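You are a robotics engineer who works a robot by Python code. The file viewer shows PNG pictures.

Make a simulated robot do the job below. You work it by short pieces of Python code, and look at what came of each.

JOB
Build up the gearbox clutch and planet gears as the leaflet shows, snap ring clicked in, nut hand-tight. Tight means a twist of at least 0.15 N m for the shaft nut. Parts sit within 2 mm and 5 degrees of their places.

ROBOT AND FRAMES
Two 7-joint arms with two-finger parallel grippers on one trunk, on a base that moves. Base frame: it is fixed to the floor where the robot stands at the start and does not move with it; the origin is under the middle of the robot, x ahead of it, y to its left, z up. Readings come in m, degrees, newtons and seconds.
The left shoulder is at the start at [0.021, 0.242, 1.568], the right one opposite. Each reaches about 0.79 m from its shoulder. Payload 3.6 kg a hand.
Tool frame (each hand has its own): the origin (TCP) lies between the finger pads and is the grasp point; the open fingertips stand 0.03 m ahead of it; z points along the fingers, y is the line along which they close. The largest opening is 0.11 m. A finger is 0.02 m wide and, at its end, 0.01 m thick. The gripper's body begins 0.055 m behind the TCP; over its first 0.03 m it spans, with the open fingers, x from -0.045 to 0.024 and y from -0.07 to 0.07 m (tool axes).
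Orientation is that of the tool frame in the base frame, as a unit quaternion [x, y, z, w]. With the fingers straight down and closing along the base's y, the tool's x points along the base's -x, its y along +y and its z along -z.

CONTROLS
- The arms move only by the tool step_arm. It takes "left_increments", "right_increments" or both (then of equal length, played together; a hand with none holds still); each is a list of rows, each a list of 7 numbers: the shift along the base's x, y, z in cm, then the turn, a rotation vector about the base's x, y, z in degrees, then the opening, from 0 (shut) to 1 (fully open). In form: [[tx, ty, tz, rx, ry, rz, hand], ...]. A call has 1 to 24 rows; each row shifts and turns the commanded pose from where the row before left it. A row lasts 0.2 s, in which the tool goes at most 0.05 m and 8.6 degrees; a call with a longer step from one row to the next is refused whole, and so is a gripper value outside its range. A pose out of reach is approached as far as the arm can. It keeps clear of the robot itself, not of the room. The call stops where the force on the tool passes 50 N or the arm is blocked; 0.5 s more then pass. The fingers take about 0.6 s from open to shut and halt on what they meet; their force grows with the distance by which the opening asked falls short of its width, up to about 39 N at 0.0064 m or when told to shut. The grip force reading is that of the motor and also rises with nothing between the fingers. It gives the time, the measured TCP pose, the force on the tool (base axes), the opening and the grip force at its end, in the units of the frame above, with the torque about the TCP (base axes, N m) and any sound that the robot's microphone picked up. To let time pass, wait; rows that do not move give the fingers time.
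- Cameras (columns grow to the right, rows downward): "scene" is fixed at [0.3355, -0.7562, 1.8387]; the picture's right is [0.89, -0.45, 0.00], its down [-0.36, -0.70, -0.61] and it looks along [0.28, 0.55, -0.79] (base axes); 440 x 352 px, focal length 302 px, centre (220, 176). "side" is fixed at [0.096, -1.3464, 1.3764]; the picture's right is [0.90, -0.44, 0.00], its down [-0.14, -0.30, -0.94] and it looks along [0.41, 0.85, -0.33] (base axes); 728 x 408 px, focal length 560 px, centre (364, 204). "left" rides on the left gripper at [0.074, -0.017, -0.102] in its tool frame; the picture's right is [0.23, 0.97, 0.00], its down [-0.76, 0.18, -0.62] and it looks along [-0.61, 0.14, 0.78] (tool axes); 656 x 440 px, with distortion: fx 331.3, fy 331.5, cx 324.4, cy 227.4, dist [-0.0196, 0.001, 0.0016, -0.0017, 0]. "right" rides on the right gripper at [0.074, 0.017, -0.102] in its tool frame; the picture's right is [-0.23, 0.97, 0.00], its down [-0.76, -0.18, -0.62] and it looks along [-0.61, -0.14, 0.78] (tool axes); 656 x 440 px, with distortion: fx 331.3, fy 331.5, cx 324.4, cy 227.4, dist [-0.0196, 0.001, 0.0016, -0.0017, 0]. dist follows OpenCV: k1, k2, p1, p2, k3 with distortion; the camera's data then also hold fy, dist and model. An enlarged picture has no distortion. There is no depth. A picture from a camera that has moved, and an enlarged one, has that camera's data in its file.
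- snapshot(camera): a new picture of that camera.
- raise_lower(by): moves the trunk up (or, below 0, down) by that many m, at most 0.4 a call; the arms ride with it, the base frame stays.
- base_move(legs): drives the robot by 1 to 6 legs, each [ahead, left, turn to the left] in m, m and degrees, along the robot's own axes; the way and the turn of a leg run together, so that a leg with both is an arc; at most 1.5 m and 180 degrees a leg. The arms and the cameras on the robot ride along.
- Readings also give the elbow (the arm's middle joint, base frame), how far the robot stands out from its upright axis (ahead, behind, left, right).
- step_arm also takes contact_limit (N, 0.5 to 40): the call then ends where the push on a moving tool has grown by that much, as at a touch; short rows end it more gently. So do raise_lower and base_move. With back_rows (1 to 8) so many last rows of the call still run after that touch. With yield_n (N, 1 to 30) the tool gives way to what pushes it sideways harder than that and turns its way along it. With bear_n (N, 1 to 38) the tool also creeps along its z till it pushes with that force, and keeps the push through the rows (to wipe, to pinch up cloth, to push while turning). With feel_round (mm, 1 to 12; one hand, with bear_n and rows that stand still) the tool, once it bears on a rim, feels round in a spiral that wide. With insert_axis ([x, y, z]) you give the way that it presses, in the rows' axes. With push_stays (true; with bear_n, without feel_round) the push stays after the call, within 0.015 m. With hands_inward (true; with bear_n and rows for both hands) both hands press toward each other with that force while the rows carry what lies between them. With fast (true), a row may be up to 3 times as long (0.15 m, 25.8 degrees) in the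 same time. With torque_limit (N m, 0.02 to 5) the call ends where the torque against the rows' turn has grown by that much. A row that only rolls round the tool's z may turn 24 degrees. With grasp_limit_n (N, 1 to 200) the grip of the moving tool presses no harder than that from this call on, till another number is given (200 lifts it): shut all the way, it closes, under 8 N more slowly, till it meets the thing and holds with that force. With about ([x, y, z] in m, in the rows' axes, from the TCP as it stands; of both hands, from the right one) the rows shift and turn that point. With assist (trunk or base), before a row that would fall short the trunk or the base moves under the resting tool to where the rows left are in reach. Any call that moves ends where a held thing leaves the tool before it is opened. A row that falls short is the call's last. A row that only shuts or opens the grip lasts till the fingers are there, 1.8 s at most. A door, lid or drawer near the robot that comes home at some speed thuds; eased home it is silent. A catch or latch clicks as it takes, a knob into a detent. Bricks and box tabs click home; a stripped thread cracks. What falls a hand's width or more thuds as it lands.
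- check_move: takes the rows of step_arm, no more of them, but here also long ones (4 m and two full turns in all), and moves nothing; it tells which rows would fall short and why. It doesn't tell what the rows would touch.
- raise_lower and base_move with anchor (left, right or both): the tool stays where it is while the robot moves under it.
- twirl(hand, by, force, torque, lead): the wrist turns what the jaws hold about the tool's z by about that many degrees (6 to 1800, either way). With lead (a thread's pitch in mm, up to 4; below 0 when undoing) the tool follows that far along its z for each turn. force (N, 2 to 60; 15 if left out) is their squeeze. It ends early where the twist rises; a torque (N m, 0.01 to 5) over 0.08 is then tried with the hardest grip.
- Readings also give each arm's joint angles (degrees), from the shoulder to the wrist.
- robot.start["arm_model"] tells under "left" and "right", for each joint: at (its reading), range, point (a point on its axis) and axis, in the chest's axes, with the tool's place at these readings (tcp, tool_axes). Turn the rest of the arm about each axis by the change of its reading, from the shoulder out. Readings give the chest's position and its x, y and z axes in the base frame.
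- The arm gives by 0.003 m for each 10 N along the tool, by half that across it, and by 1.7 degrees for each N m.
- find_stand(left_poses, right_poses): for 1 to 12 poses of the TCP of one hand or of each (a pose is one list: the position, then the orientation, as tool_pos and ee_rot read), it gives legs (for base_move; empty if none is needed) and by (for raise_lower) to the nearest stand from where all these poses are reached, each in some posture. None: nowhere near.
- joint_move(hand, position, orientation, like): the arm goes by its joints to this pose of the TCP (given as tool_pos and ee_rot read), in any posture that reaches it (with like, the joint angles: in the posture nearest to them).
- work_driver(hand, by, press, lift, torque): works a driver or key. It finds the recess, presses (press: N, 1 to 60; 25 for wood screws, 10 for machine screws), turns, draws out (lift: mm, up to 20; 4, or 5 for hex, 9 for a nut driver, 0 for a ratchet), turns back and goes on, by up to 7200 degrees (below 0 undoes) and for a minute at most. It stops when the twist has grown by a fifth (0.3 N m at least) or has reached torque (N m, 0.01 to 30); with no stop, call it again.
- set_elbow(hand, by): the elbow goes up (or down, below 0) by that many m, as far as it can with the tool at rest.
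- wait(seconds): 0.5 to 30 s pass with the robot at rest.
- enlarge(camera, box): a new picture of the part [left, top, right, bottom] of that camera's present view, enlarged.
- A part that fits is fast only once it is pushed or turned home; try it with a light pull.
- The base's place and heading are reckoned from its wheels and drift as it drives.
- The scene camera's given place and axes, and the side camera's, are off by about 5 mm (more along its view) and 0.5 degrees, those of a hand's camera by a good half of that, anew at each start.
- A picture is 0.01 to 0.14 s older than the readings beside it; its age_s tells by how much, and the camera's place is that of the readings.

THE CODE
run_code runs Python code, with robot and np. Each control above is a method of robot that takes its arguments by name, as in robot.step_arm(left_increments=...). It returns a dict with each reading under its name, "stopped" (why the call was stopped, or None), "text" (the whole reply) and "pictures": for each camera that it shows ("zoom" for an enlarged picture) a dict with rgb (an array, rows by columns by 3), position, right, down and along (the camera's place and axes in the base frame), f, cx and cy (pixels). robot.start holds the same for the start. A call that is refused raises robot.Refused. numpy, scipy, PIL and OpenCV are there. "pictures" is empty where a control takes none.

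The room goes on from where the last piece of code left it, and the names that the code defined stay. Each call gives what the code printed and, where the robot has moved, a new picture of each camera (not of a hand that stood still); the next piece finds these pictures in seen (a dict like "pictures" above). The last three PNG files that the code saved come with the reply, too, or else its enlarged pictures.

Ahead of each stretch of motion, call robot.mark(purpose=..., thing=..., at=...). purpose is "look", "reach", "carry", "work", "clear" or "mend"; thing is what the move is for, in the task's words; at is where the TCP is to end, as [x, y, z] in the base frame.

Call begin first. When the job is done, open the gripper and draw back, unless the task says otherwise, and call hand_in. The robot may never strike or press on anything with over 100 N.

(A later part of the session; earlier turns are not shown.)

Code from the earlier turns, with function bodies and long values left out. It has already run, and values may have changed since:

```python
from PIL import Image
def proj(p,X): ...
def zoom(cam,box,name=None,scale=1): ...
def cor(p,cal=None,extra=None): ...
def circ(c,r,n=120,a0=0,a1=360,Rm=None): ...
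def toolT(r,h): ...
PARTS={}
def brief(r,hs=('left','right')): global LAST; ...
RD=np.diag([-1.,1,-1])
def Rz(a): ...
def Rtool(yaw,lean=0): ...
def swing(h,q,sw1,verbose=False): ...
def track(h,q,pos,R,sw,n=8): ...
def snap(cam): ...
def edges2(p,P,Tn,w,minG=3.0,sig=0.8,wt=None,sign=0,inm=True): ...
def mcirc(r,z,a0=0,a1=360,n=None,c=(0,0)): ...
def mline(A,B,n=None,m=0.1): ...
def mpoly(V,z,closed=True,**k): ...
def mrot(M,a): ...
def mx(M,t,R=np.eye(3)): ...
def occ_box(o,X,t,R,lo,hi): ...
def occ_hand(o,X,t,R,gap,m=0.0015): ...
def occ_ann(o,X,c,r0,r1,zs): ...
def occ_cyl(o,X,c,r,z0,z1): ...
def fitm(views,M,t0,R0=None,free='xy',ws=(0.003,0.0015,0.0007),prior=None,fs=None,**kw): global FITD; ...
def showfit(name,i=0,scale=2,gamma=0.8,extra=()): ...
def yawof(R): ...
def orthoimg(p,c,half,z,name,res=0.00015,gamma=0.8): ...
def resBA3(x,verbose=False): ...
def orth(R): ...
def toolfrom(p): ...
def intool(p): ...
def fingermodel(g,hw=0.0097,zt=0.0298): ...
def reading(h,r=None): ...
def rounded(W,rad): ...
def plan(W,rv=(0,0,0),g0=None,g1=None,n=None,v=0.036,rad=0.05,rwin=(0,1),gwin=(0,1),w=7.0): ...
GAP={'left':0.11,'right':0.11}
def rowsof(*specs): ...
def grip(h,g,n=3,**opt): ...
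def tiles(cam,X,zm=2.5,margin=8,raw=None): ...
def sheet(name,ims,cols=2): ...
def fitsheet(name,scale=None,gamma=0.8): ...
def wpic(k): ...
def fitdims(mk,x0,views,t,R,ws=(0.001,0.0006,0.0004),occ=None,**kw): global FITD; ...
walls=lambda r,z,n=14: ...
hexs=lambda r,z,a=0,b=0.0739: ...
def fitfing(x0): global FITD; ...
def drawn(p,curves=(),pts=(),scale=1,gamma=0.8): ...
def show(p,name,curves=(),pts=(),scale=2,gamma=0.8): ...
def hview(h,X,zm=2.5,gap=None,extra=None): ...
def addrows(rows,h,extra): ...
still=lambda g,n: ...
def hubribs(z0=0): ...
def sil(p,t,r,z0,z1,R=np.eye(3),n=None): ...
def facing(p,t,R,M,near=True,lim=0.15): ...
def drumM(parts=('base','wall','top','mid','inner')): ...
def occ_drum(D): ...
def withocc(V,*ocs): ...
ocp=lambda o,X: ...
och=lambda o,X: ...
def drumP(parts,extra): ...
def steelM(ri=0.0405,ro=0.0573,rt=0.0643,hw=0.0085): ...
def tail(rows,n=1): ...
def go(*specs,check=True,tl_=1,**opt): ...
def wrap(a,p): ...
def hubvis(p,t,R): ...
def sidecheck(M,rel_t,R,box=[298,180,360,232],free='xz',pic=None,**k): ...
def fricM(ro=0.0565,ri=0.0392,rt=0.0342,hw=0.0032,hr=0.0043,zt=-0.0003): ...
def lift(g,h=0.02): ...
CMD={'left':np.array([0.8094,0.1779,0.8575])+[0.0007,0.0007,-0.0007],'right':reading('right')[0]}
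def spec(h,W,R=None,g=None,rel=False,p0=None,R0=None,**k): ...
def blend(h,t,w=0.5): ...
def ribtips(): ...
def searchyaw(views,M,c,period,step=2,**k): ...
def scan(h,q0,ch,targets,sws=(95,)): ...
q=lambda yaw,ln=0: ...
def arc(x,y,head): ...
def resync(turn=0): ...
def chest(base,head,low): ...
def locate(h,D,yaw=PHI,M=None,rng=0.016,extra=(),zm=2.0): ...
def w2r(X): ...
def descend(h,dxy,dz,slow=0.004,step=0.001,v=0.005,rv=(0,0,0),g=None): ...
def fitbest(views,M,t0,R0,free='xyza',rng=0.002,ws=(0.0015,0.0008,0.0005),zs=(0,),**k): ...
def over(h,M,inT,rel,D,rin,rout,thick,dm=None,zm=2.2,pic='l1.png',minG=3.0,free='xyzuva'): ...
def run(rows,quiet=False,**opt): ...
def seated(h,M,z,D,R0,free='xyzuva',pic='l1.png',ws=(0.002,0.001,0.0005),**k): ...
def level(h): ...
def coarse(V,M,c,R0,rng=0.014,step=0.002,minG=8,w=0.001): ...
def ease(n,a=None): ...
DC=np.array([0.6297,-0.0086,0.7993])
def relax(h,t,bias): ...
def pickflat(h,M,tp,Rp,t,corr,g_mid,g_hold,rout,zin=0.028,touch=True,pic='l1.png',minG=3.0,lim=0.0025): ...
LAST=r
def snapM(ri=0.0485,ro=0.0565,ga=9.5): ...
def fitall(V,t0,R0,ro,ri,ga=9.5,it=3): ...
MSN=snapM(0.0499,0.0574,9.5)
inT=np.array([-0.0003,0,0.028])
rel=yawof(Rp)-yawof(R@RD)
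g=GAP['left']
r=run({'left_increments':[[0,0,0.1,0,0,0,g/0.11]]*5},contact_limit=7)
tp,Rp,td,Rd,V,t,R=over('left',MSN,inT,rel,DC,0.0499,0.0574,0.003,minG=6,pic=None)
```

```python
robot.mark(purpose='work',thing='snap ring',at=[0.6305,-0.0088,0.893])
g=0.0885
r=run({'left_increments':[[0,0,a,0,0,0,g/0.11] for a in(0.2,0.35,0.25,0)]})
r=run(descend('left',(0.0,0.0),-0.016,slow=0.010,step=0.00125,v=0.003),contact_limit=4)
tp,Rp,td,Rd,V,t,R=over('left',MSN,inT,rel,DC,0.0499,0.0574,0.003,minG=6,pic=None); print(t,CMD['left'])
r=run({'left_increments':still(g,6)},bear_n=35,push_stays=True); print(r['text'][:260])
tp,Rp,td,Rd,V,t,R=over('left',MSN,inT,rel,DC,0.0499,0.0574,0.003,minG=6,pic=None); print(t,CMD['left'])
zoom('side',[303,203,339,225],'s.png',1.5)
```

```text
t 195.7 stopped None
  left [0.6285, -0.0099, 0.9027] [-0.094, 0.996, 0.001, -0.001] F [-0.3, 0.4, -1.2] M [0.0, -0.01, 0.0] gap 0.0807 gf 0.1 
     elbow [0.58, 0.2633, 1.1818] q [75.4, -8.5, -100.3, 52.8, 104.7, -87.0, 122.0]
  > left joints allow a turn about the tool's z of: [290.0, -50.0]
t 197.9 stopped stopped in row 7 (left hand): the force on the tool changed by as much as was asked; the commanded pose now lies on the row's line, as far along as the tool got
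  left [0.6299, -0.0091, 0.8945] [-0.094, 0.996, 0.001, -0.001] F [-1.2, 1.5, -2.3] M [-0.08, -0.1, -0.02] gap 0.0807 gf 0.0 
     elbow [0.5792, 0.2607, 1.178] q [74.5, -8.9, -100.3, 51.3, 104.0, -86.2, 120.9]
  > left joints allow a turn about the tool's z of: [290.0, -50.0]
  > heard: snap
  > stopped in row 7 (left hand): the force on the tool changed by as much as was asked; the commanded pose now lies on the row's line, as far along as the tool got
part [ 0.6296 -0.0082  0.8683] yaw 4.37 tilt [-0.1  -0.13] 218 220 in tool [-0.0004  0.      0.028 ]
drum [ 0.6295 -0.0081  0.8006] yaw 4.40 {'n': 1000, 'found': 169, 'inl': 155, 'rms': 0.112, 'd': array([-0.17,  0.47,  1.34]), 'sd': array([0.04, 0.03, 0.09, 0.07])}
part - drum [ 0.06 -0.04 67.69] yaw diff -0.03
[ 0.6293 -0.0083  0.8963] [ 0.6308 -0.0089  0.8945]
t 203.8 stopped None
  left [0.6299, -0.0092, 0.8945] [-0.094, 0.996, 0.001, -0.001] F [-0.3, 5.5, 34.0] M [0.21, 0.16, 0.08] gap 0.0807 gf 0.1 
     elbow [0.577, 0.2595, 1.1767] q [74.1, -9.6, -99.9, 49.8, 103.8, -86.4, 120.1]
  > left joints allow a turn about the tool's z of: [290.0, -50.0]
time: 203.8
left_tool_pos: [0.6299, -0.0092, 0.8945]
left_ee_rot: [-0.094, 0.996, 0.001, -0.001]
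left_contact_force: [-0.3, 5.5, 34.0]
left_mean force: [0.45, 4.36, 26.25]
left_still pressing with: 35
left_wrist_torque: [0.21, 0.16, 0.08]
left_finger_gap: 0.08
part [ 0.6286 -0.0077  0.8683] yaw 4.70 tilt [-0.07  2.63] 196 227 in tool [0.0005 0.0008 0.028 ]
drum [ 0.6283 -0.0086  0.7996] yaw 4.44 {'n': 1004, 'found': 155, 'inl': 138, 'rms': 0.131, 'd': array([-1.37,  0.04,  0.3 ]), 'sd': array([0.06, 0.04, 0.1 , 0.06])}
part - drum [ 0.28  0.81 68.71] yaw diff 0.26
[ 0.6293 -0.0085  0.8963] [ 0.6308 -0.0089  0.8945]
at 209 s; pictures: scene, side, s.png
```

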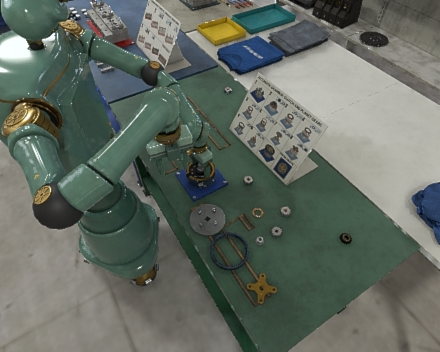

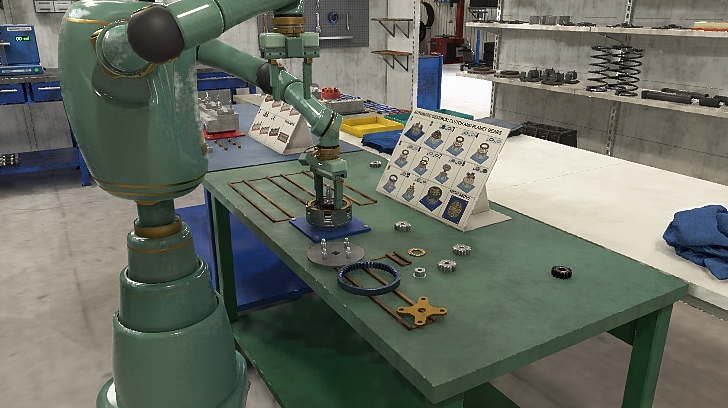

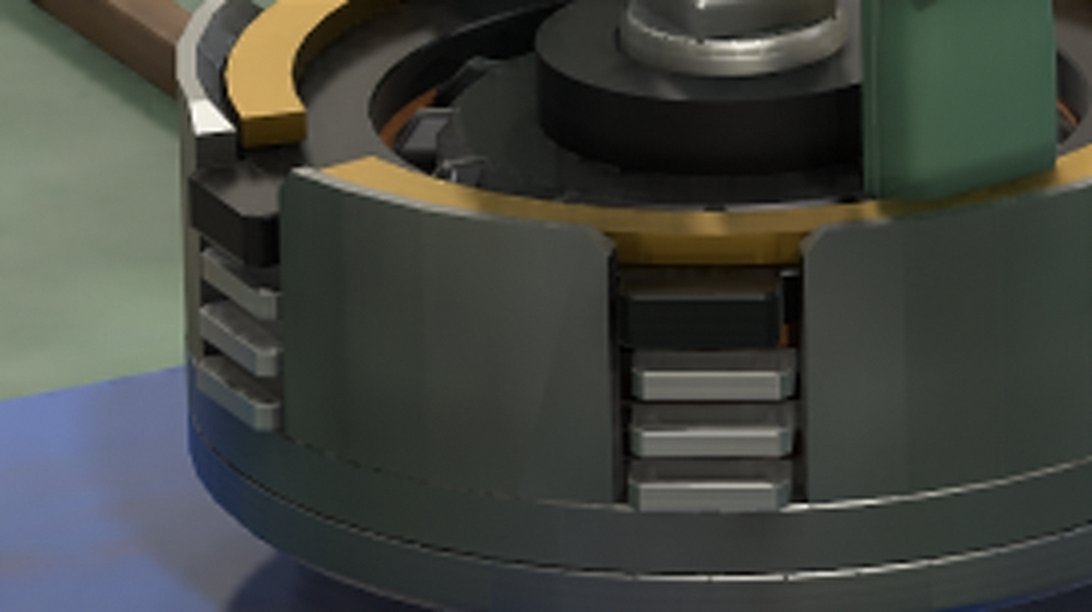

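```python
r=run({'left_increments':[[0,0,0.05,0,0,0,g/0.11]]*3+still(g,3)}); print(r['text'][:200])
```

```text
t 212.0 stopped None
  left [0.6298, -0.0093, 0.8943] [-0.095, 0.995, 0.0, 0.001] F [-2.7, 8.2, 29.3] M [0.19, 0.03, 0.11] gap 0.0807 gf 0.1 
     elbow [0.5714, 0.2594, 1.1719] q [74.0, -9.6, -99.8, 49.7, 103.5, -86.5, 120.2]
  > left joints allow a turn about the tool's z of: [290.0, -50.0]
time: 212.0
left_tool_pos: [0.6298, -0.0093, 0.8943]
left_ee_rot: [-0.095, 0.995, 0.0, 0.001]
left_contact_force: [-2.7, 8.2, 29.3]
left_mean force: [-2.77, 7.74, 30.72]
left_wrist_torque: [0.19, 0.03
at 212 s; pictures: scene, side
```

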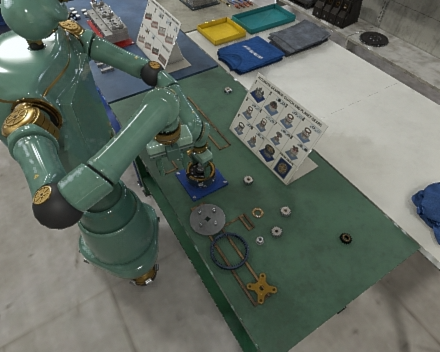

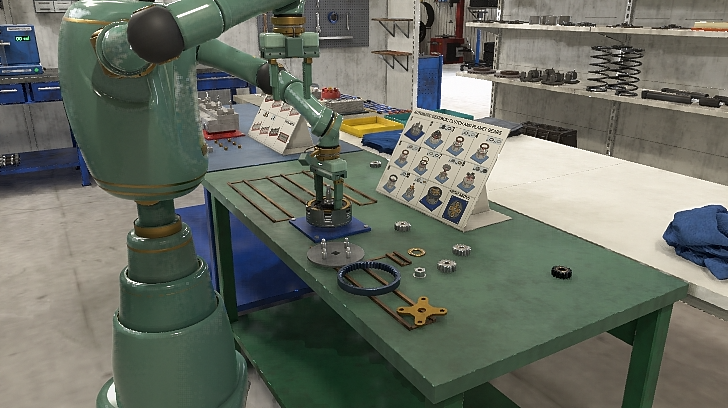

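```python
r=run({'left_increments':[[0,0,0.3,0,0,0,g/0.11]]*3+still(g,3)}); print(r['left_mean force'])
f=r['left_mean force'][2]
for i in range(4):
    if f<-3.5 or 'pop' in r['text']: break
    dz=min(0.003,max(0.0005,(f+5)*0.0003))
    r=run({'left_increments':[[0,0,dz*50,0,0,0,g/0.11]]*2+still(g,3)}); f=r['left_mean force'][2]; print(dz,r['left_mean force'])
tp,Rp,td,Rd,V,t,R=over('left',MSN,inT,rel,DC,0.0499,0.0574,0.003,minG=6,pic=None); print(t,CMD['left'])
zoom('side',[303,203,339,225],'s.png',1.5)
```

```text
t 215.6 stopped None
  left [0.6298, -0.0092, 0.8943] [-0.095, 0.995, 0.0, 0.001] F [-0.5, 0.6, 9.1] M [0.08, 0.01, -0.03] gap 0.0807 gf 0.0 
     elbow [0.5757, 0.2582, 1.1796] q [74.2, -9.0, -99.9, 51.1, 103.4, -86.5, 121.0]
  > left joints allow a turn about the tool's z of: [290.0, -50.0]
[-0.21, 2.11, 9.06]
t 217.0 stopped None
  left [0.6298, -0.0092, 0.8943] [-0.095, 0.995, 0.0, 0.001] F [1.6, 0.8, 2.2] M [-0.02, -0.03, 0.02] gap 0.0807 gf 0.2 
     elbow [0.5787, 0.261, 1.1761] q [74.2, -8.9, -99.9, 51.3, 103.4, -86.5, 121.1]
  > left joints allow a turn about the tool's z of: [290.0, -50.0]
0.003 [0.2, 0.39, 2.72]
t 218.4 stopped None
  left [0.6298, -0.0091, 0.8943] [-0.095, 0.995, 0.0, 0.0] F [1.9, -0.5, -1.3] M [-0.02, -0.07, 0.0] gap 0.0807 gf 0.1 
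     elbow [0.5786, 0.2607, 1.1768] q [74.2, -8.8, -99.9, 51.6, 103.4, -86.5, 121.3]
  > left joints allow a turn about the tool's z of: [290.0, -50.0]
0.002316 [1.41, -0.57, -1.52]
t 219.8 stopped None
  left [0.6298, -0.0091, 0.8943] [-0.095, 0.995, 0.0, 0.0] F [-2.6, 2.0, -7.7] M [-0.02, -0.1, 0.02] gap 0.0807 gf 0.0 
     elbow [0.5786, 0.2607, 1.1768] q [74.2, -8.9, -99.8, 51.4, 103.4, -86.6, 121.2]
  > left joints allow a turn about the tool's z of: [290.0, -50.0]
0.001044 [-1.41, 0.84, -6.46]
part [ 0.6297 -0.0084  0.8672] yaw 4.40 tilt [-0.13 -0.  ] 202 206 in tool [-0.0016 -0.0006  0.027 ]
drum [ 0.6297 -0.0085  0.7996] yaw 4.61 {'n': 970, 'found': 164, 'inl': 150, 'rms': 0.111, 'd': array([-0.02,  0.12,  0.27]), 'sd': array([0.04, 0.03, 0.1 , 0.05])}
part - drum [ 0.04  0.05 67.63] yaw diff -0.22
[ 0.6281 -0.0081  0.8942] [ 0.6308 -0.0089  0.9114]
at 225 s; pictures: scene, side, s.png
```

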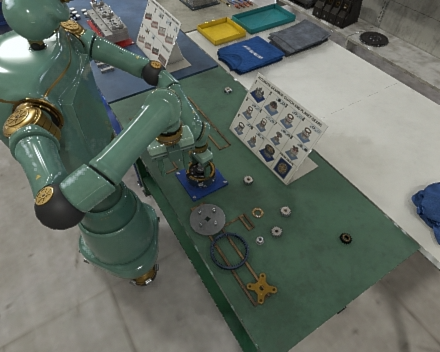

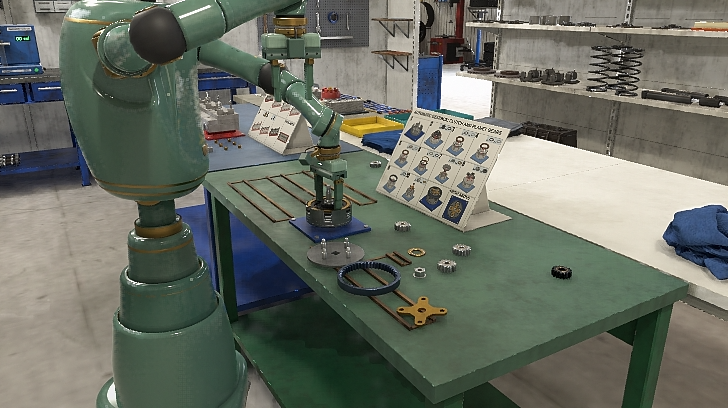

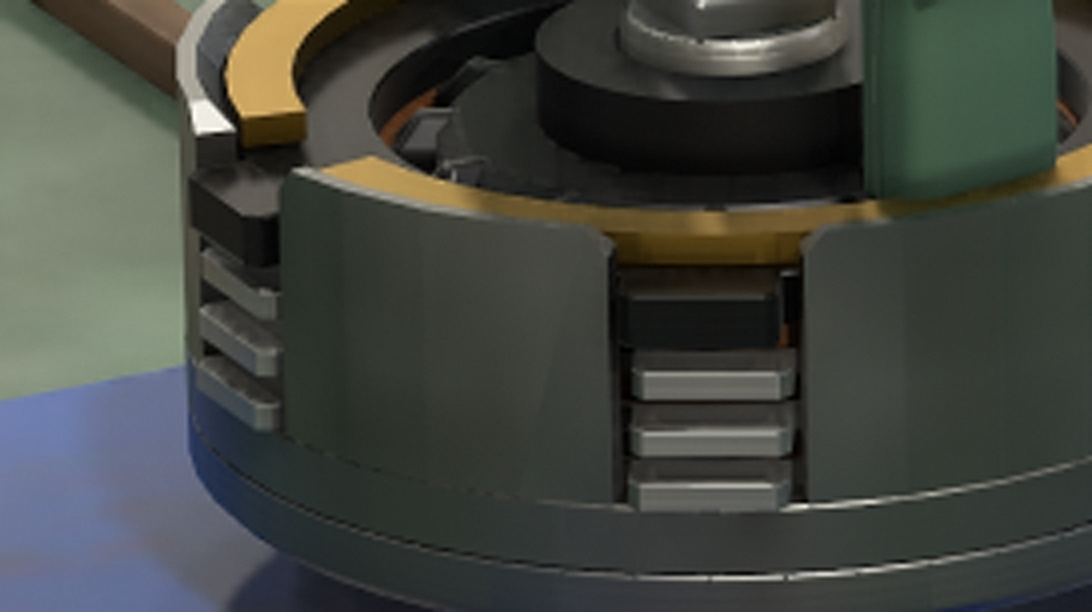

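```python
robot.mark(purpose='clear',thing='snap ring',at=[0.631,-0.009,0.968])
r=run({'left_increments':[[0,0,-0.2,0,0,0,g/0.11]]+still(g,1)+still(0.072,2)})
CMD['left']=np.array([0.6308,-0.0089,0.8955])
V,t,R=hview('left',circ(DC+[0,0,0.066],0.075),2.0)
tp,Rp,td,Rd,V,t,R=over('left',MSN,inT,rel,DC,0.0499,0.0574,0.003,minG=6,pic=None)
pc=zoom('scene',[214,78,244,102],'a.png',1.5)
ps=zoom('side',[358,153,394,173],'b.png',1.2)
q0=LAST['left_joint angles']
for low in(0.45,0.51,0.57):
    print('low',low)
    ch=chest((0.2096,0.225),-21.4,low)
    scan('left',q0,ch,[('mid',(0.72,0.16,0.97),10),('pl4',(1.029,0.492,0.835),8,0),('pl4',(1.029,0.492,0.835),8,10),('pl4',(1.029,0.492,0.835),8,20)],sws=(100,))
```

```text
t 227.5 stopped None
  left [0.63, -0.0091, 0.8945] [-0.094, 0.996, 0.001, -0.002] F [0.6, 0.0, -1.0] M [-0.01, -0.02, 0.02] gap 0.0721 gf 0.0 
     elbow [0.5769, 0.2618, 1.1771] q [74.2, -8.9, -99.6, 51.2, 103.6, -86.7, 120.9]
  > left joints allow a turn about the tool's z of: [290.0, -50.0]
part [ 0.6291 -0.0087  0.8678] yaw 4.44 tilt [-0.18 -0.01] 214 216 in tool [-0.0003 -0.      0.028 ]
drum [ 0.6291 -0.0087  0.8001] yaw 4.64 {'n': 1024, 'found': 173, 'inl': 163, 'rms': 0.107, 'd': array([-0.6 , -0.07,  0.82]), 'sd': array([0.04, 0.03, 0.08, 0.05])}
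part - drum [ 0.04  0.02 67.7 ] yaw diff -0.21
low 0.45
100 mid [ 114   33  -95  103  134 -108  136] err 0.000 elbow [0.7  0.45 1.16] sh [0.39 0.41 1.11]
100 pl4 [  99   32 -139   11  164  -84   29] err 0.025 elbow [0.7  0.45 1.07] sh [0.39 0.41 1.11]
100 pl4 [  99   31 -142   11  164  -77   27] err 0.008 elbow [0.7  0.45 1.06] sh [0.39 0.41 1.11]
100 pl4 [  97   45 -104   37  113  -67   42] err 0.000 elbow [0.68 0.52 1.08] sh [0.39 0.41 1.11]
low 0.51
100 mid [ 123   34  -89  105  145 -118  144] err 0.000 elbow [0.71 0.45 1.12] sh [0.41 0.41 1.05]
100 pl4 [ 109   33 -136   11  164  -97   34] err 0.012 elbow [0.72 0.45 1.04] sh [0.41 0.41 1.05]
100 pl4 [ 111   44 -111   33  129  -87   42] err 0.000 elbow [0.71 0.5  1.05] sh [0.41 0.41 1.05]
100 pl4 [ 115   54 -115   54  114  -72   51] err 0.000 elbow [0.69 0.55 1.06] sh [0.41 0.41 1.05]
low 0.57
100 mid [ 131   33  -82  105  159 -130  155] err 0.000 elbow [0.73 0.44 1.08] sh [0.43 0.4  0.98]
100 pl4 [ 120   34 -133   11  164 -110   39] err 0.001 elbow [0.74 0.45 1.01] sh [0.43 0.4  0.98]
100 pl4 [ 130   51 -124   48  134  -90   49] err 0.000 elbow [0.71 0.53 1.04] sh [0.43 0.4  0.98]
100 pl4 [ 137   57 -129   64  120  -75   55] err 0.000 elbow [0.69 0.57 1.05] sh [0.43 0.4  0.98]
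at 228 s; pictures: scene, left, side, a.png, b.png
```

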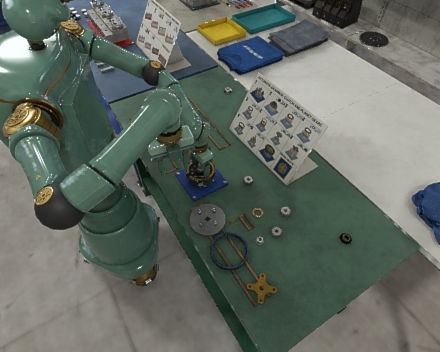

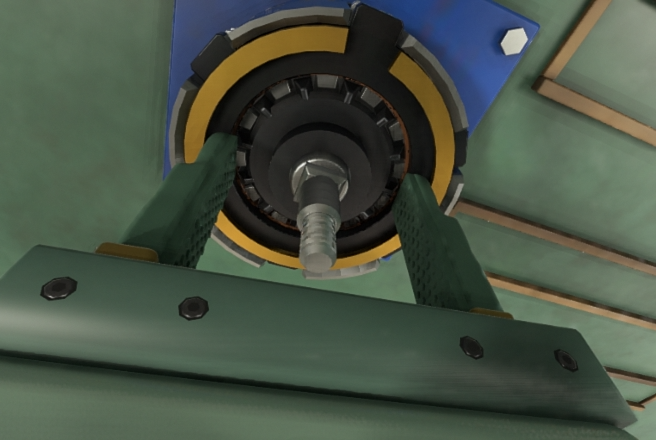

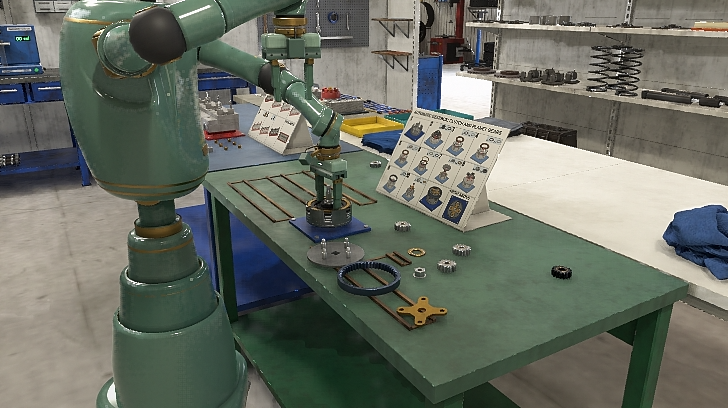

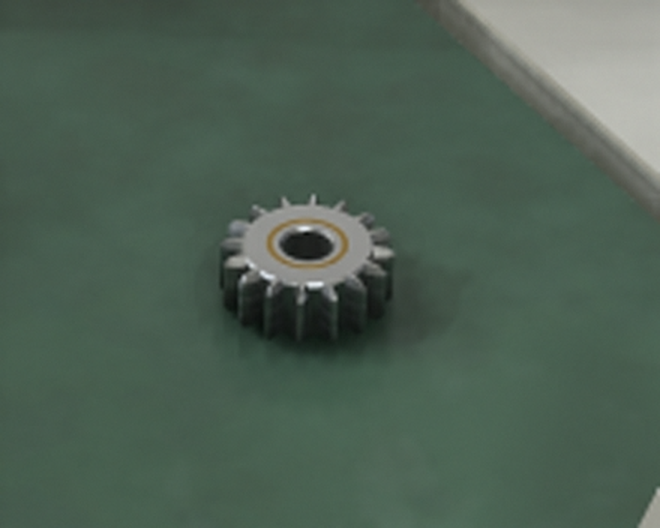

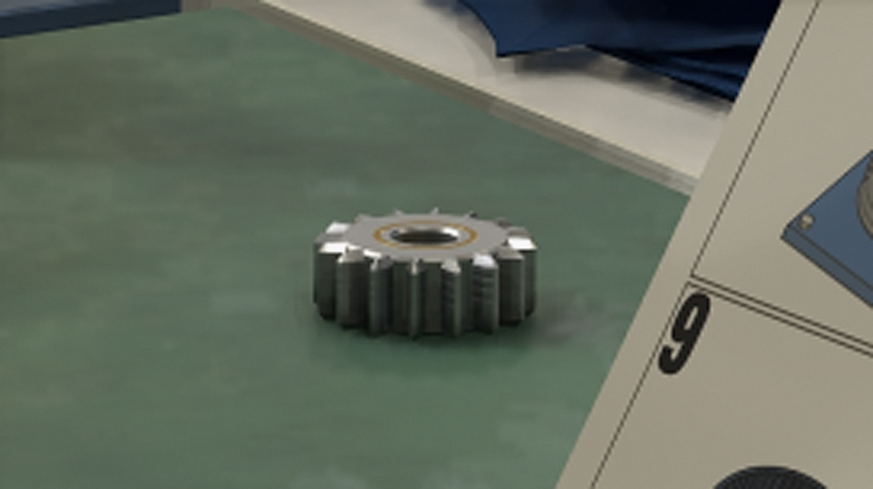

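```python
t0=CMD['left']
robot.mark(purpose='reach',thing='planet gear',at=[1.024,0.492,0.836])
r=go(spec('left',[[t0[0],t0[1],0.968],[0.645,0.07,0.968],[0.73,0.26,0.955]],g=0.060,rad=0.025,gwin=(0.3,1)),tl_=0)
r=robot.raise_lower(by=-0.24,anchor='left'); LAST=r; brief(r); resync(); print(r['trunk travel left (down, up)'])
VV=[(cor(pc),None),(cor(ps),None)]
MG0=np.vstack([mcirc(0.0088,0,n=40),mcirc(0.0102,0,n=40),mcirc(0.0168,0,n=60)])
orthoimg(cor(pc),PARTS['pl4'],0.035,0.8165,'a.png',res=0.0001)
pl=zoom('side',[444,182,484,226],'b.png',2)
```

```text
t 230.8 stopped None
  left [0.7288, 0.2587, 0.9554] [-0.093, 0.996, -0.001, -0.001] F [0.5, 0.3, -0.6] M [0.0, 0.04, 0.02] gap 0.0598 gf 0.1 
     elbow [0.6378, 0.524, 1.2226] q [80.9, 42.3, -96.7, 95.3, 105.0, -89.7, 113.5]
  > left joints allow a turn about the tool's z of: [290.0, -60.0]
t 235.1 stopped None
  left [0.7288, 0.2602, 0.9564] [-0.094, 0.996, -0.002, -0.001] F [0.7, 0.3, 0.2] M [-0.01, 0.03, 0.01] gap 0.0598 gf 0.1 
     elbow [0.6871, 0.5459, 1.1131] q [127.2, 52.1, -93.1, 117.8, 145.8, -116.9, 137.3]
  right [0.465, -0.2305, 0.9812] [0.734, 0.679, 0.0, 0.001] F [-0.3, -0.2, 0.7] M [0.01, 0.01, -0.02] gap 0.0541 gf 0.1 
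     elbow [0.2242, -0.3575, 1.0679] q [117.9, 76.1, -73.4, 127.6, -125.3, 140.3, -106.0]
[-0.16, 0.603]
at 235 s; pictures: scene, right, left, side, a.png, b.png
```

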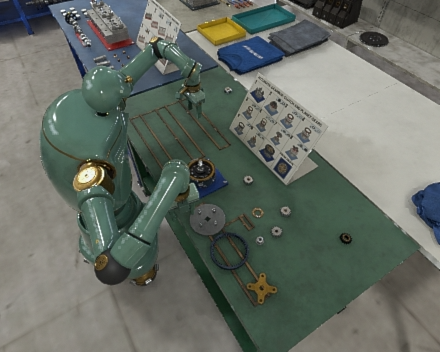

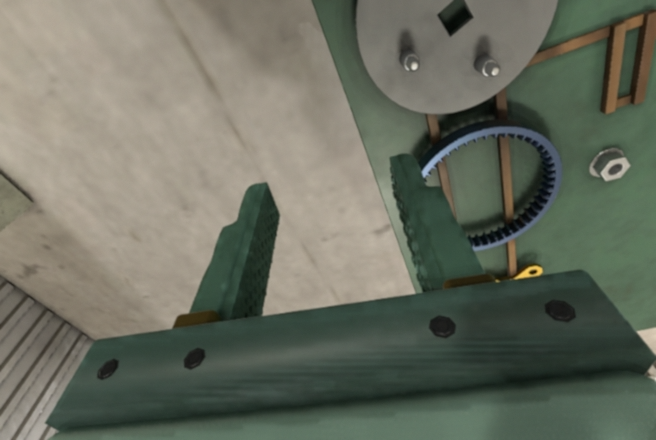

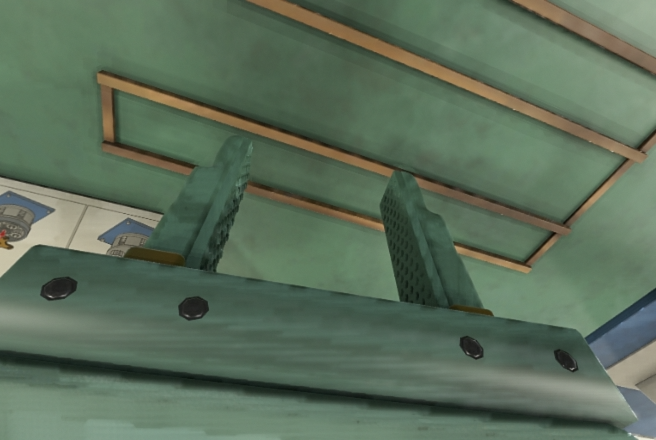

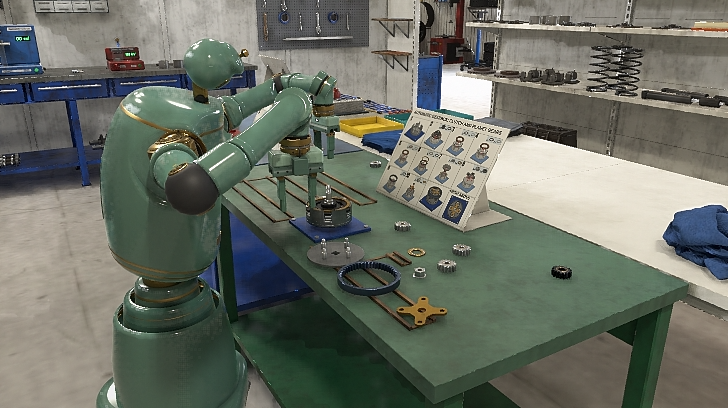

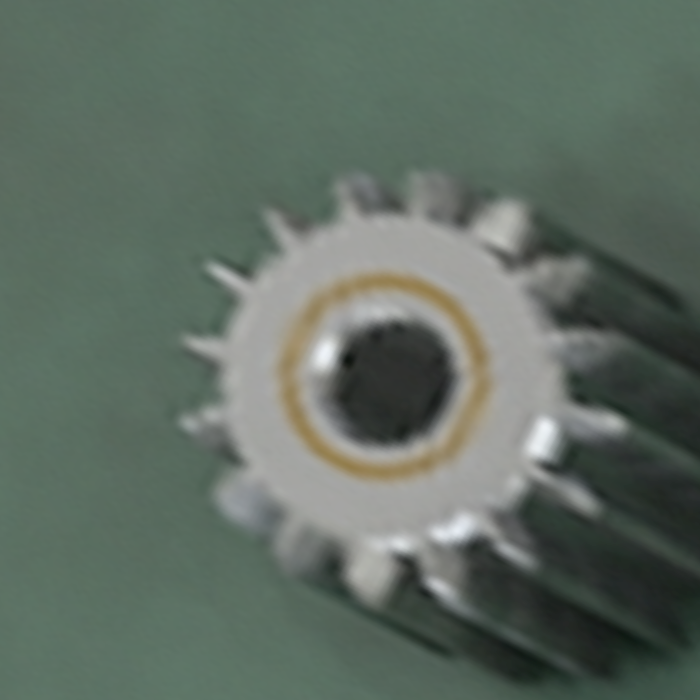

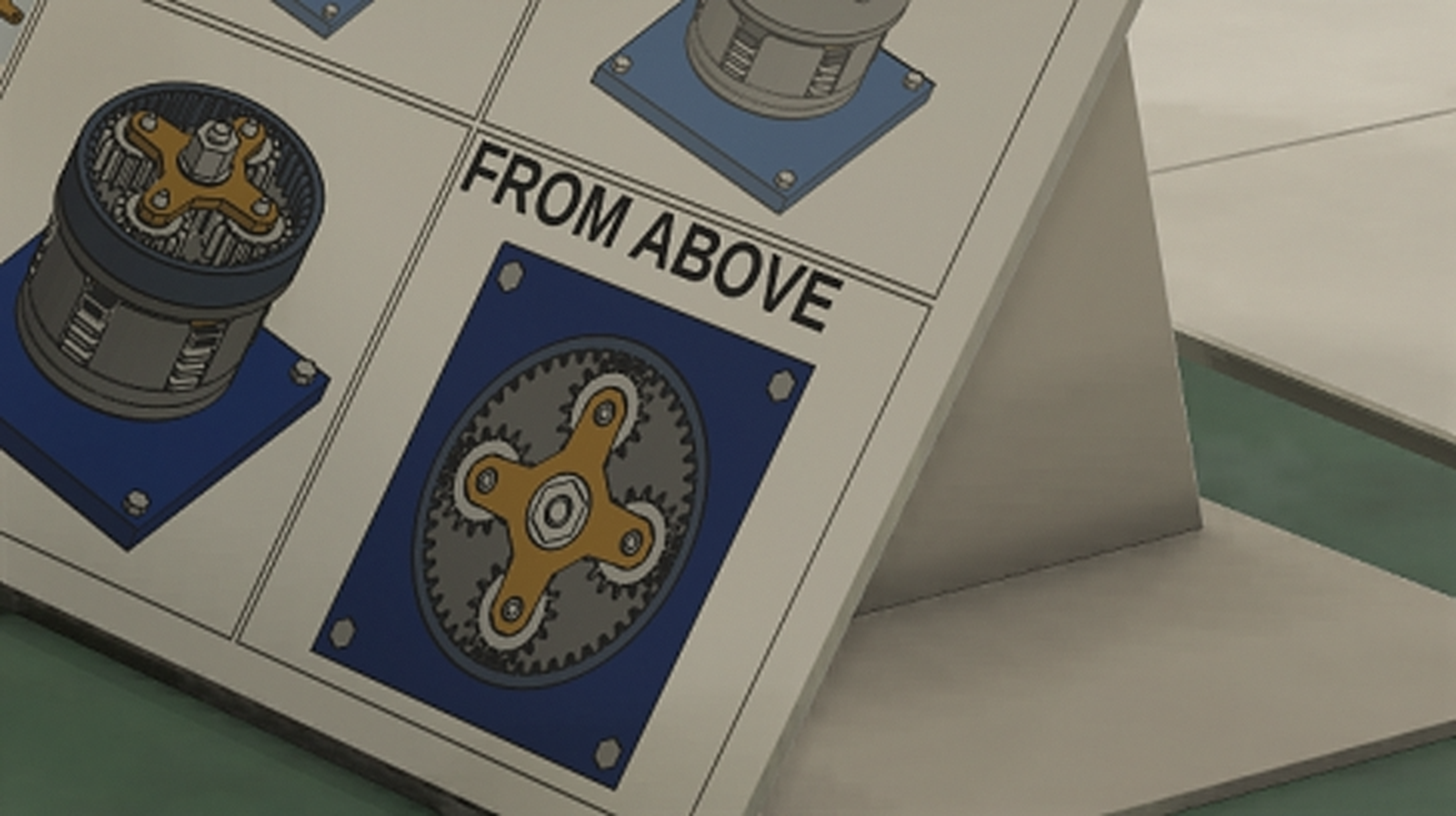

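```python
import cv2
src=np.float32([[503,242],[815,367],[616,789],[312,650]])/2; dst=np.float32([[0,0],[900,0],[900,900],[0,900]])
H_=cv2.getPerspectiveTransform(src,dst); im=cv2.warpPerspective(pl['rgb'],H_,(900,900),flags=cv2.INTER_CUBIC)
im=(255*(im/255.)**0.6).astype(np.uint8); Image.fromarray(im).save('a.png')
pts=np.array([[350,185],[425,185],[275,215],[210,262],[185,340],[183,425],[625,422],[598,503],[533,560]],float)
cc=np.array([386,376.]); d=pts-cc; ang=np.degrees(np.arctan2(-d[:,0],-d[:,1])); print(ang,np.mod(ang,22.5))
print(w2r([PARTS['pl4'][0]-0.0026,PARTS['pl4'][1]-0.0036,0.8165]))
```

```text
[  10.674   -11.5405   34.584    57.0678   79.8457  103.5704 -100.8944 -120.924  -141.3782] [10.674  10.9595 12.084  12.0678 12.3457 13.5704 11.6056 14.076  16.1218]
[1.0273 0.4875 0.8133]
at 235 s; pictures: a.png
```

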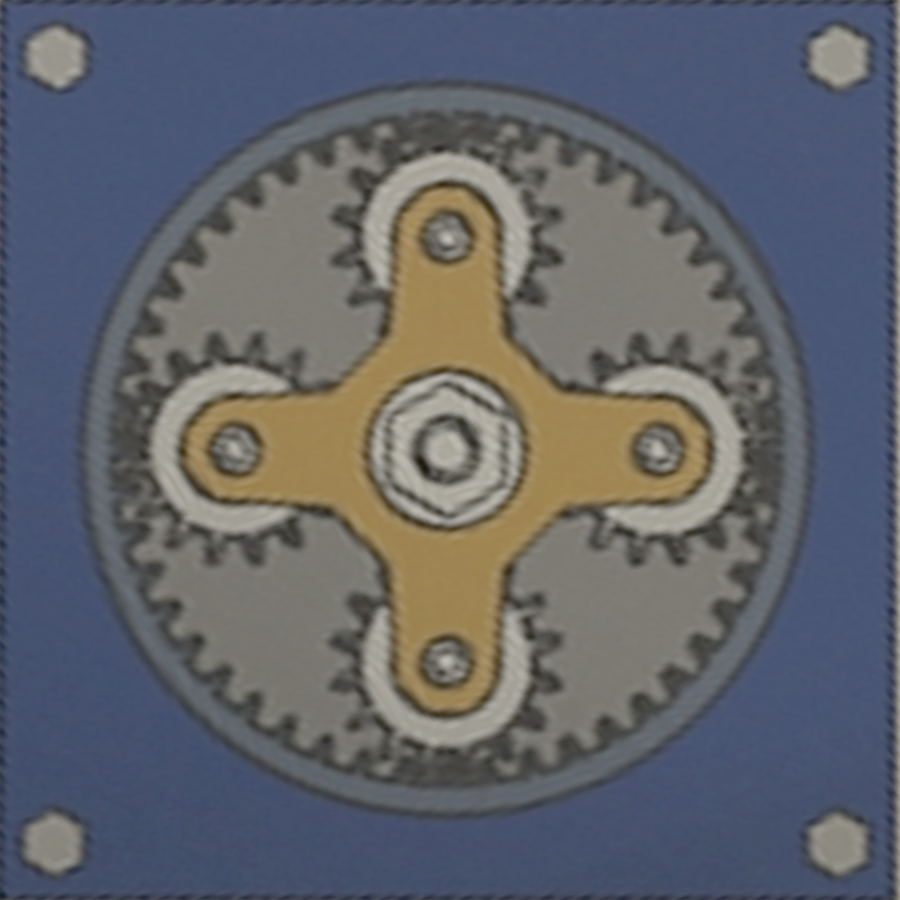

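```python
c=np.array([1.0273,0.4875,0.8135]); Rg=Rtool(0,15); tg=c-[0,0,0.0045]-Rg@[0,0,0.0263]; print(tg)
t0=CMD['left']
r=go(spec('left',[[0.86,0.40,0.925],[tg[0]-0.02,tg[1]-0.008,0.885],tg+[-0.004,0,0.026]],R=Rg,g=0.056,rad=0.05))
V,t,R=hview('left',circ(c,0.032),4.0); print(len(V),t)
for i,(p,oc) in enumerate(V[:1]): Image.fromarray(p['rgb']).resize((1312,888),Image.LANCZOS).save('l1.png')
orthoimg(V[0][0],c,0.03,c[2],'a.png',res=0.00007)
```

```text
[1.0205 0.4875 0.8344]
t 238.7 stopped None
  left [1.0187, 0.4875, 0.8585] [-0.001, 0.992, 0.001, 0.129] F [0.8, 0.0, 0.6] M [-0.02, 0.0, 0.0] gap 0.0561 gf 0.1 
     elbow [0.6885, 0.5636, 1.0264] q [101.8, 56.1, -78.6, 55.8, 107.2, -95.7, 49.9]
  > left joints allow a turn about the tool's z of: [220.0, -120.0]
2 [1.0172 0.4858 0.8589]
at 239 s; pictures: scene, left, side, l1.png, a.png
```

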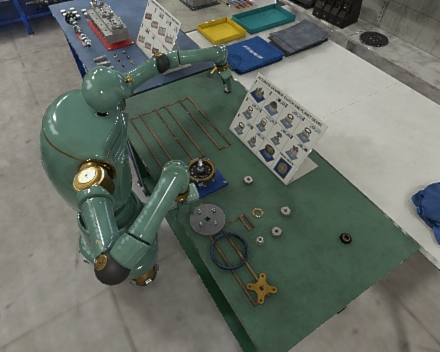

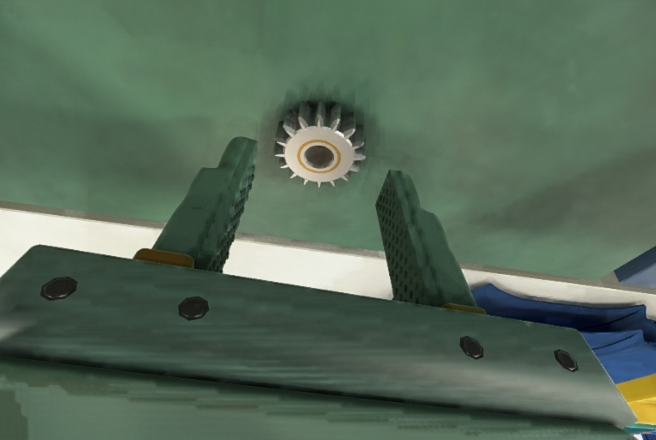

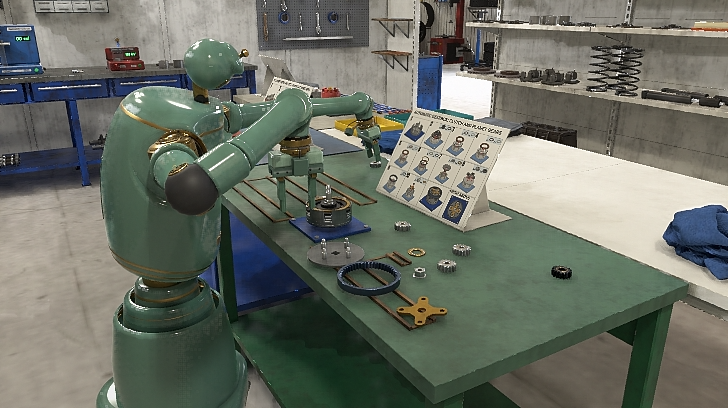

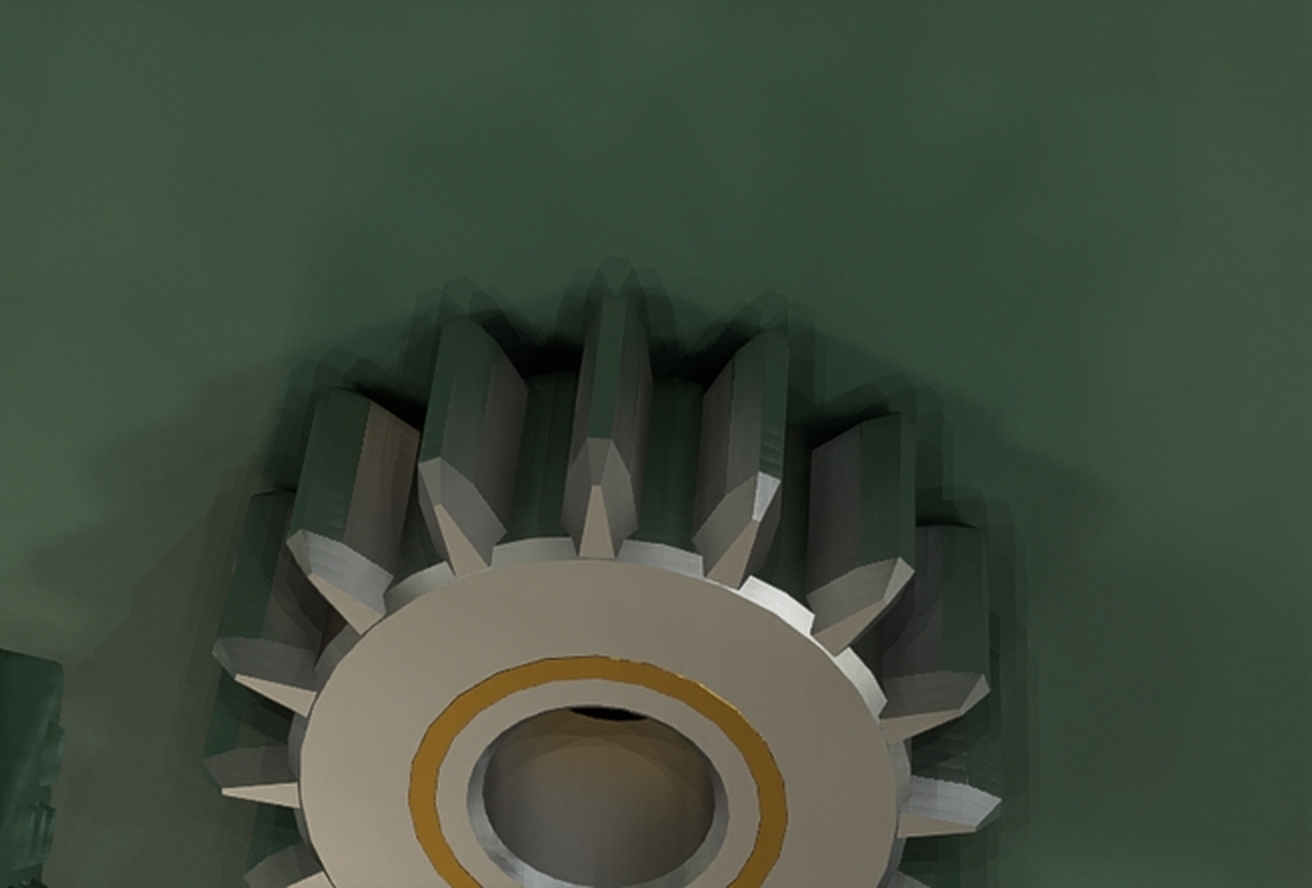

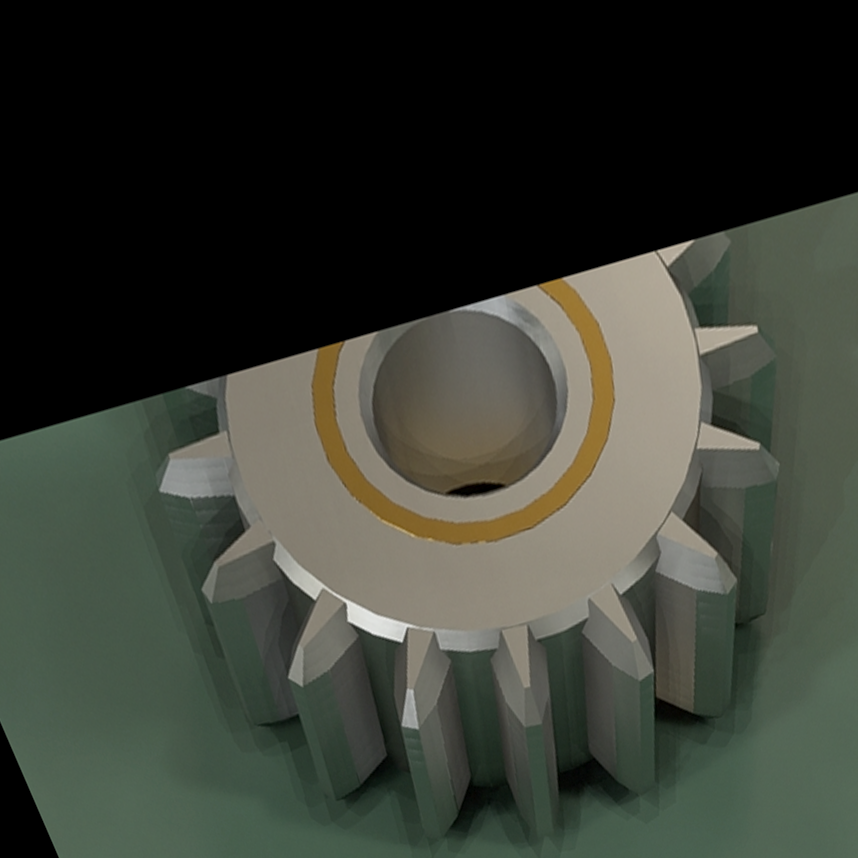

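```python
def gearM(rings=(0.0073,0.0090,0.0105),rd=0.0165,w0=0.0009,w1=0.00028,r1=0.0206):
    one=np.vstack([mcirc(rd,0,5,17.5,4),mline([rd,w0,0],[r1,w1,0],n=5,m=0.12),mline([rd,-w0,0],[r1,-w1,0],n=5,m=0.12)])
    return np.vstack([mcirc(r,0,n=48) for r in rings]+[mrot(one,22.5*k) for k in range(16)])
MG=gearM()
def gview(h,c,half=0.03,zm=3.2,extra=None):
    raw=snap(h); t,R=toolfrom(raw); g=LAST[h+'_finger_gap']
    uv=proj(cor(raw),np.array([c]))[0]; w,hh=656/zm/2,440/zm/2
    u=np.clip(uv[0],w,656-w); v=np.clip(uv[1],hh,440-hh)
    p=cor(zoom(h,[u-w,v-hh,u+w,v+hh]))
    oc=(lambda o,X_:occ_hand(o,X_,t,R,g)|extra(o,X_)) if extra else (lambda o,X_:occ_hand(o,X_,t,R,g))
    return [(p,oc)],t,R
V,t,R=gview('left',c)
c2=coarse(V,MG[48:144],c,Rz(11.3),rng=0.006,step=0.001,w=0.0005)
tp,Rp,info=fitm(V,MG,c2,Rz(11.3),free='xyza',ws=(0.0007,0.0005,0.0003),minG=5); print(tp,yawof(Rp),info,'in tool',R.T@(tp-t))
x=fitdims(lambda x:gearM(x[:3],x[3],x[4],x[5]),[0.0073,0.009,0.0105,0.0165,0.0009,0.00028],V,tp,Rp,ws=(0.0005,0.0003),minG=5); print(x[0]*1000,x[1:])
fitsheet('l1.png',scale=2)
```

```text
[1.029  0.485  0.8145] 12.268909322162553 {'n': 368, 'found': 355, 'inl': 355, 'rms': 0.044, 'd': array([-1.27, -0.51,  0.96,  0.  ,  0.  ,  0.97]), 'sd': array([0.18, 0.03, 0.21, 0.07])} in tool [ 0.     -0.0009  0.046 ]
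[ 7.2646  8.9916 10.4904 16.5049  0.9677  0.2766] (355, 355, 0.021)
at 239 s; pictures: l1.png
```

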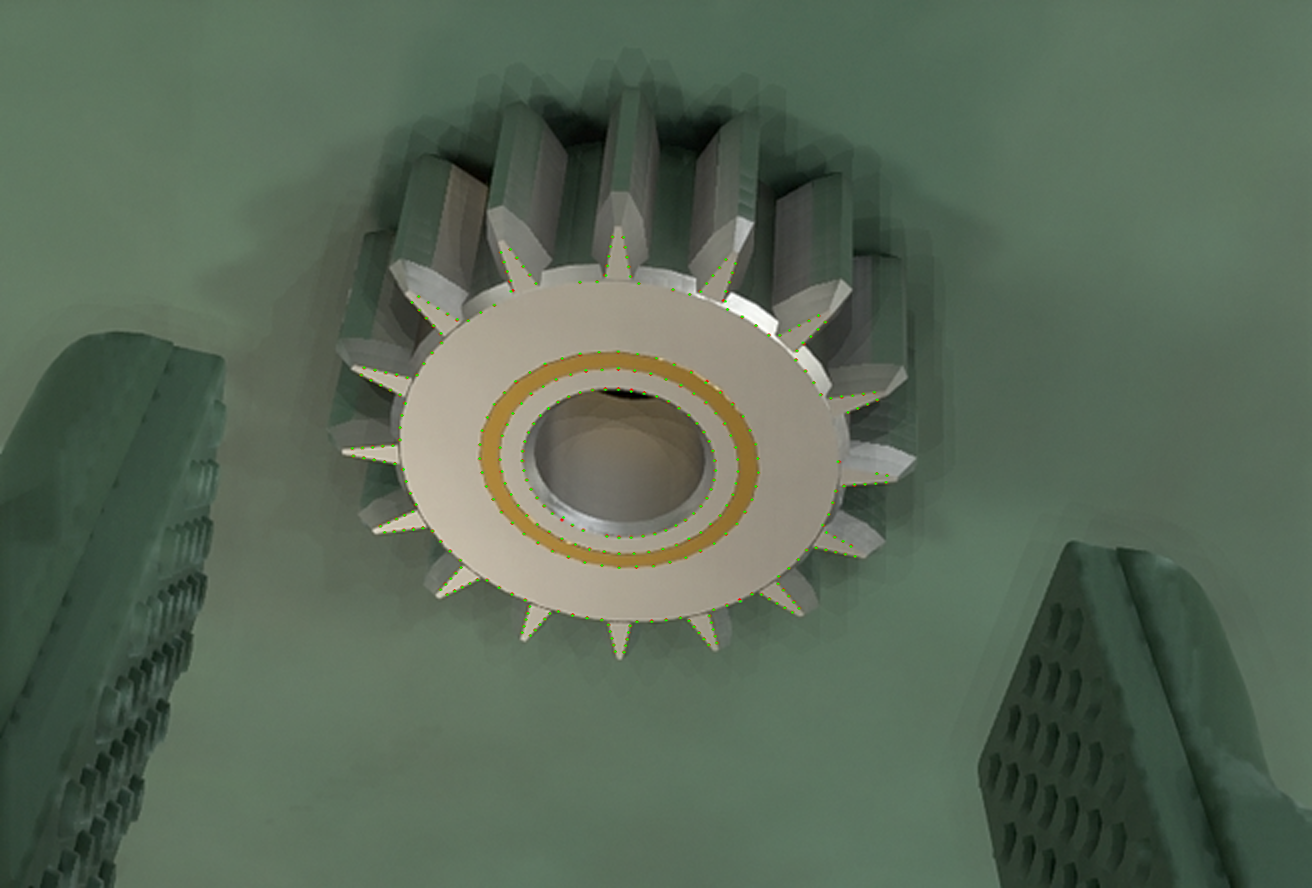

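```python
MG=gearM((0.00726,0.009,0.0105),0.0165,0.00097,0.00028)
Rg=Rtool(yawof(Rp)-11.25,15); goal=tp-[0,0,0.0045]-Rg@[0,0,0.0263]; d=goal-t; print(goal,d,CMD['left'])
res_=0.5*(t+reading('left')[0])-CMD['left']; print(res_)
r=go(spec('left',[d+0.4*res_],rel=True,R=Rg,g=0.051,n=5))
V,t,R=gview('left',tp)
tp,Rp,info=fitm(V,MG,tp,Rp,free='xyza',ws=(0.002,0.001,0.0005,0.0003),minG=5); print(tp,yawof(Rp),info,'in tool',R.T@(tp-[0,0,0.0045]-t),yawof(R@RD)); fitsheet('l1.png',scale=1.5)
```

```text
[1.0222 0.4849 0.8354] [ 0.0051 -0.0009 -0.0235] [1.0165 0.4875 0.8604]
[ 0.0014 -0.0009 -0.0017]
t 240.0 stopped None
  left [1.0218, 0.4863, 0.8341] [-0.008, 0.992, 0.002, 0.129] F [-0.2, -0.2, 0.4] M [0.03, 0.01, -0.02] gap 0.051 gf 0.1 
     elbow [0.6908, 0.5541, 1.0153] q [99.3, 54.5, -78.5, 53.0, 105.5, -92.2, 48.3]
  > left joints allow a turn about the tool's z of: [220.0, -120.0]
[1.0298 0.4863 0.8127] 13.273613884153374 {'n': 368, 'found': 153, 'inl': 150, 'rms': 0.146, 'd': array([ 0.74,  1.33, -1.72,  0.  ,  0.  ,  1.  ]), 'sd': array([0.42, 0.08, 0.41, 0.16])} in tool [-0.0017 -0.0015  0.0266] 1.147419601421573
at 240 s; pictures: scene, left, side, l1.png
```

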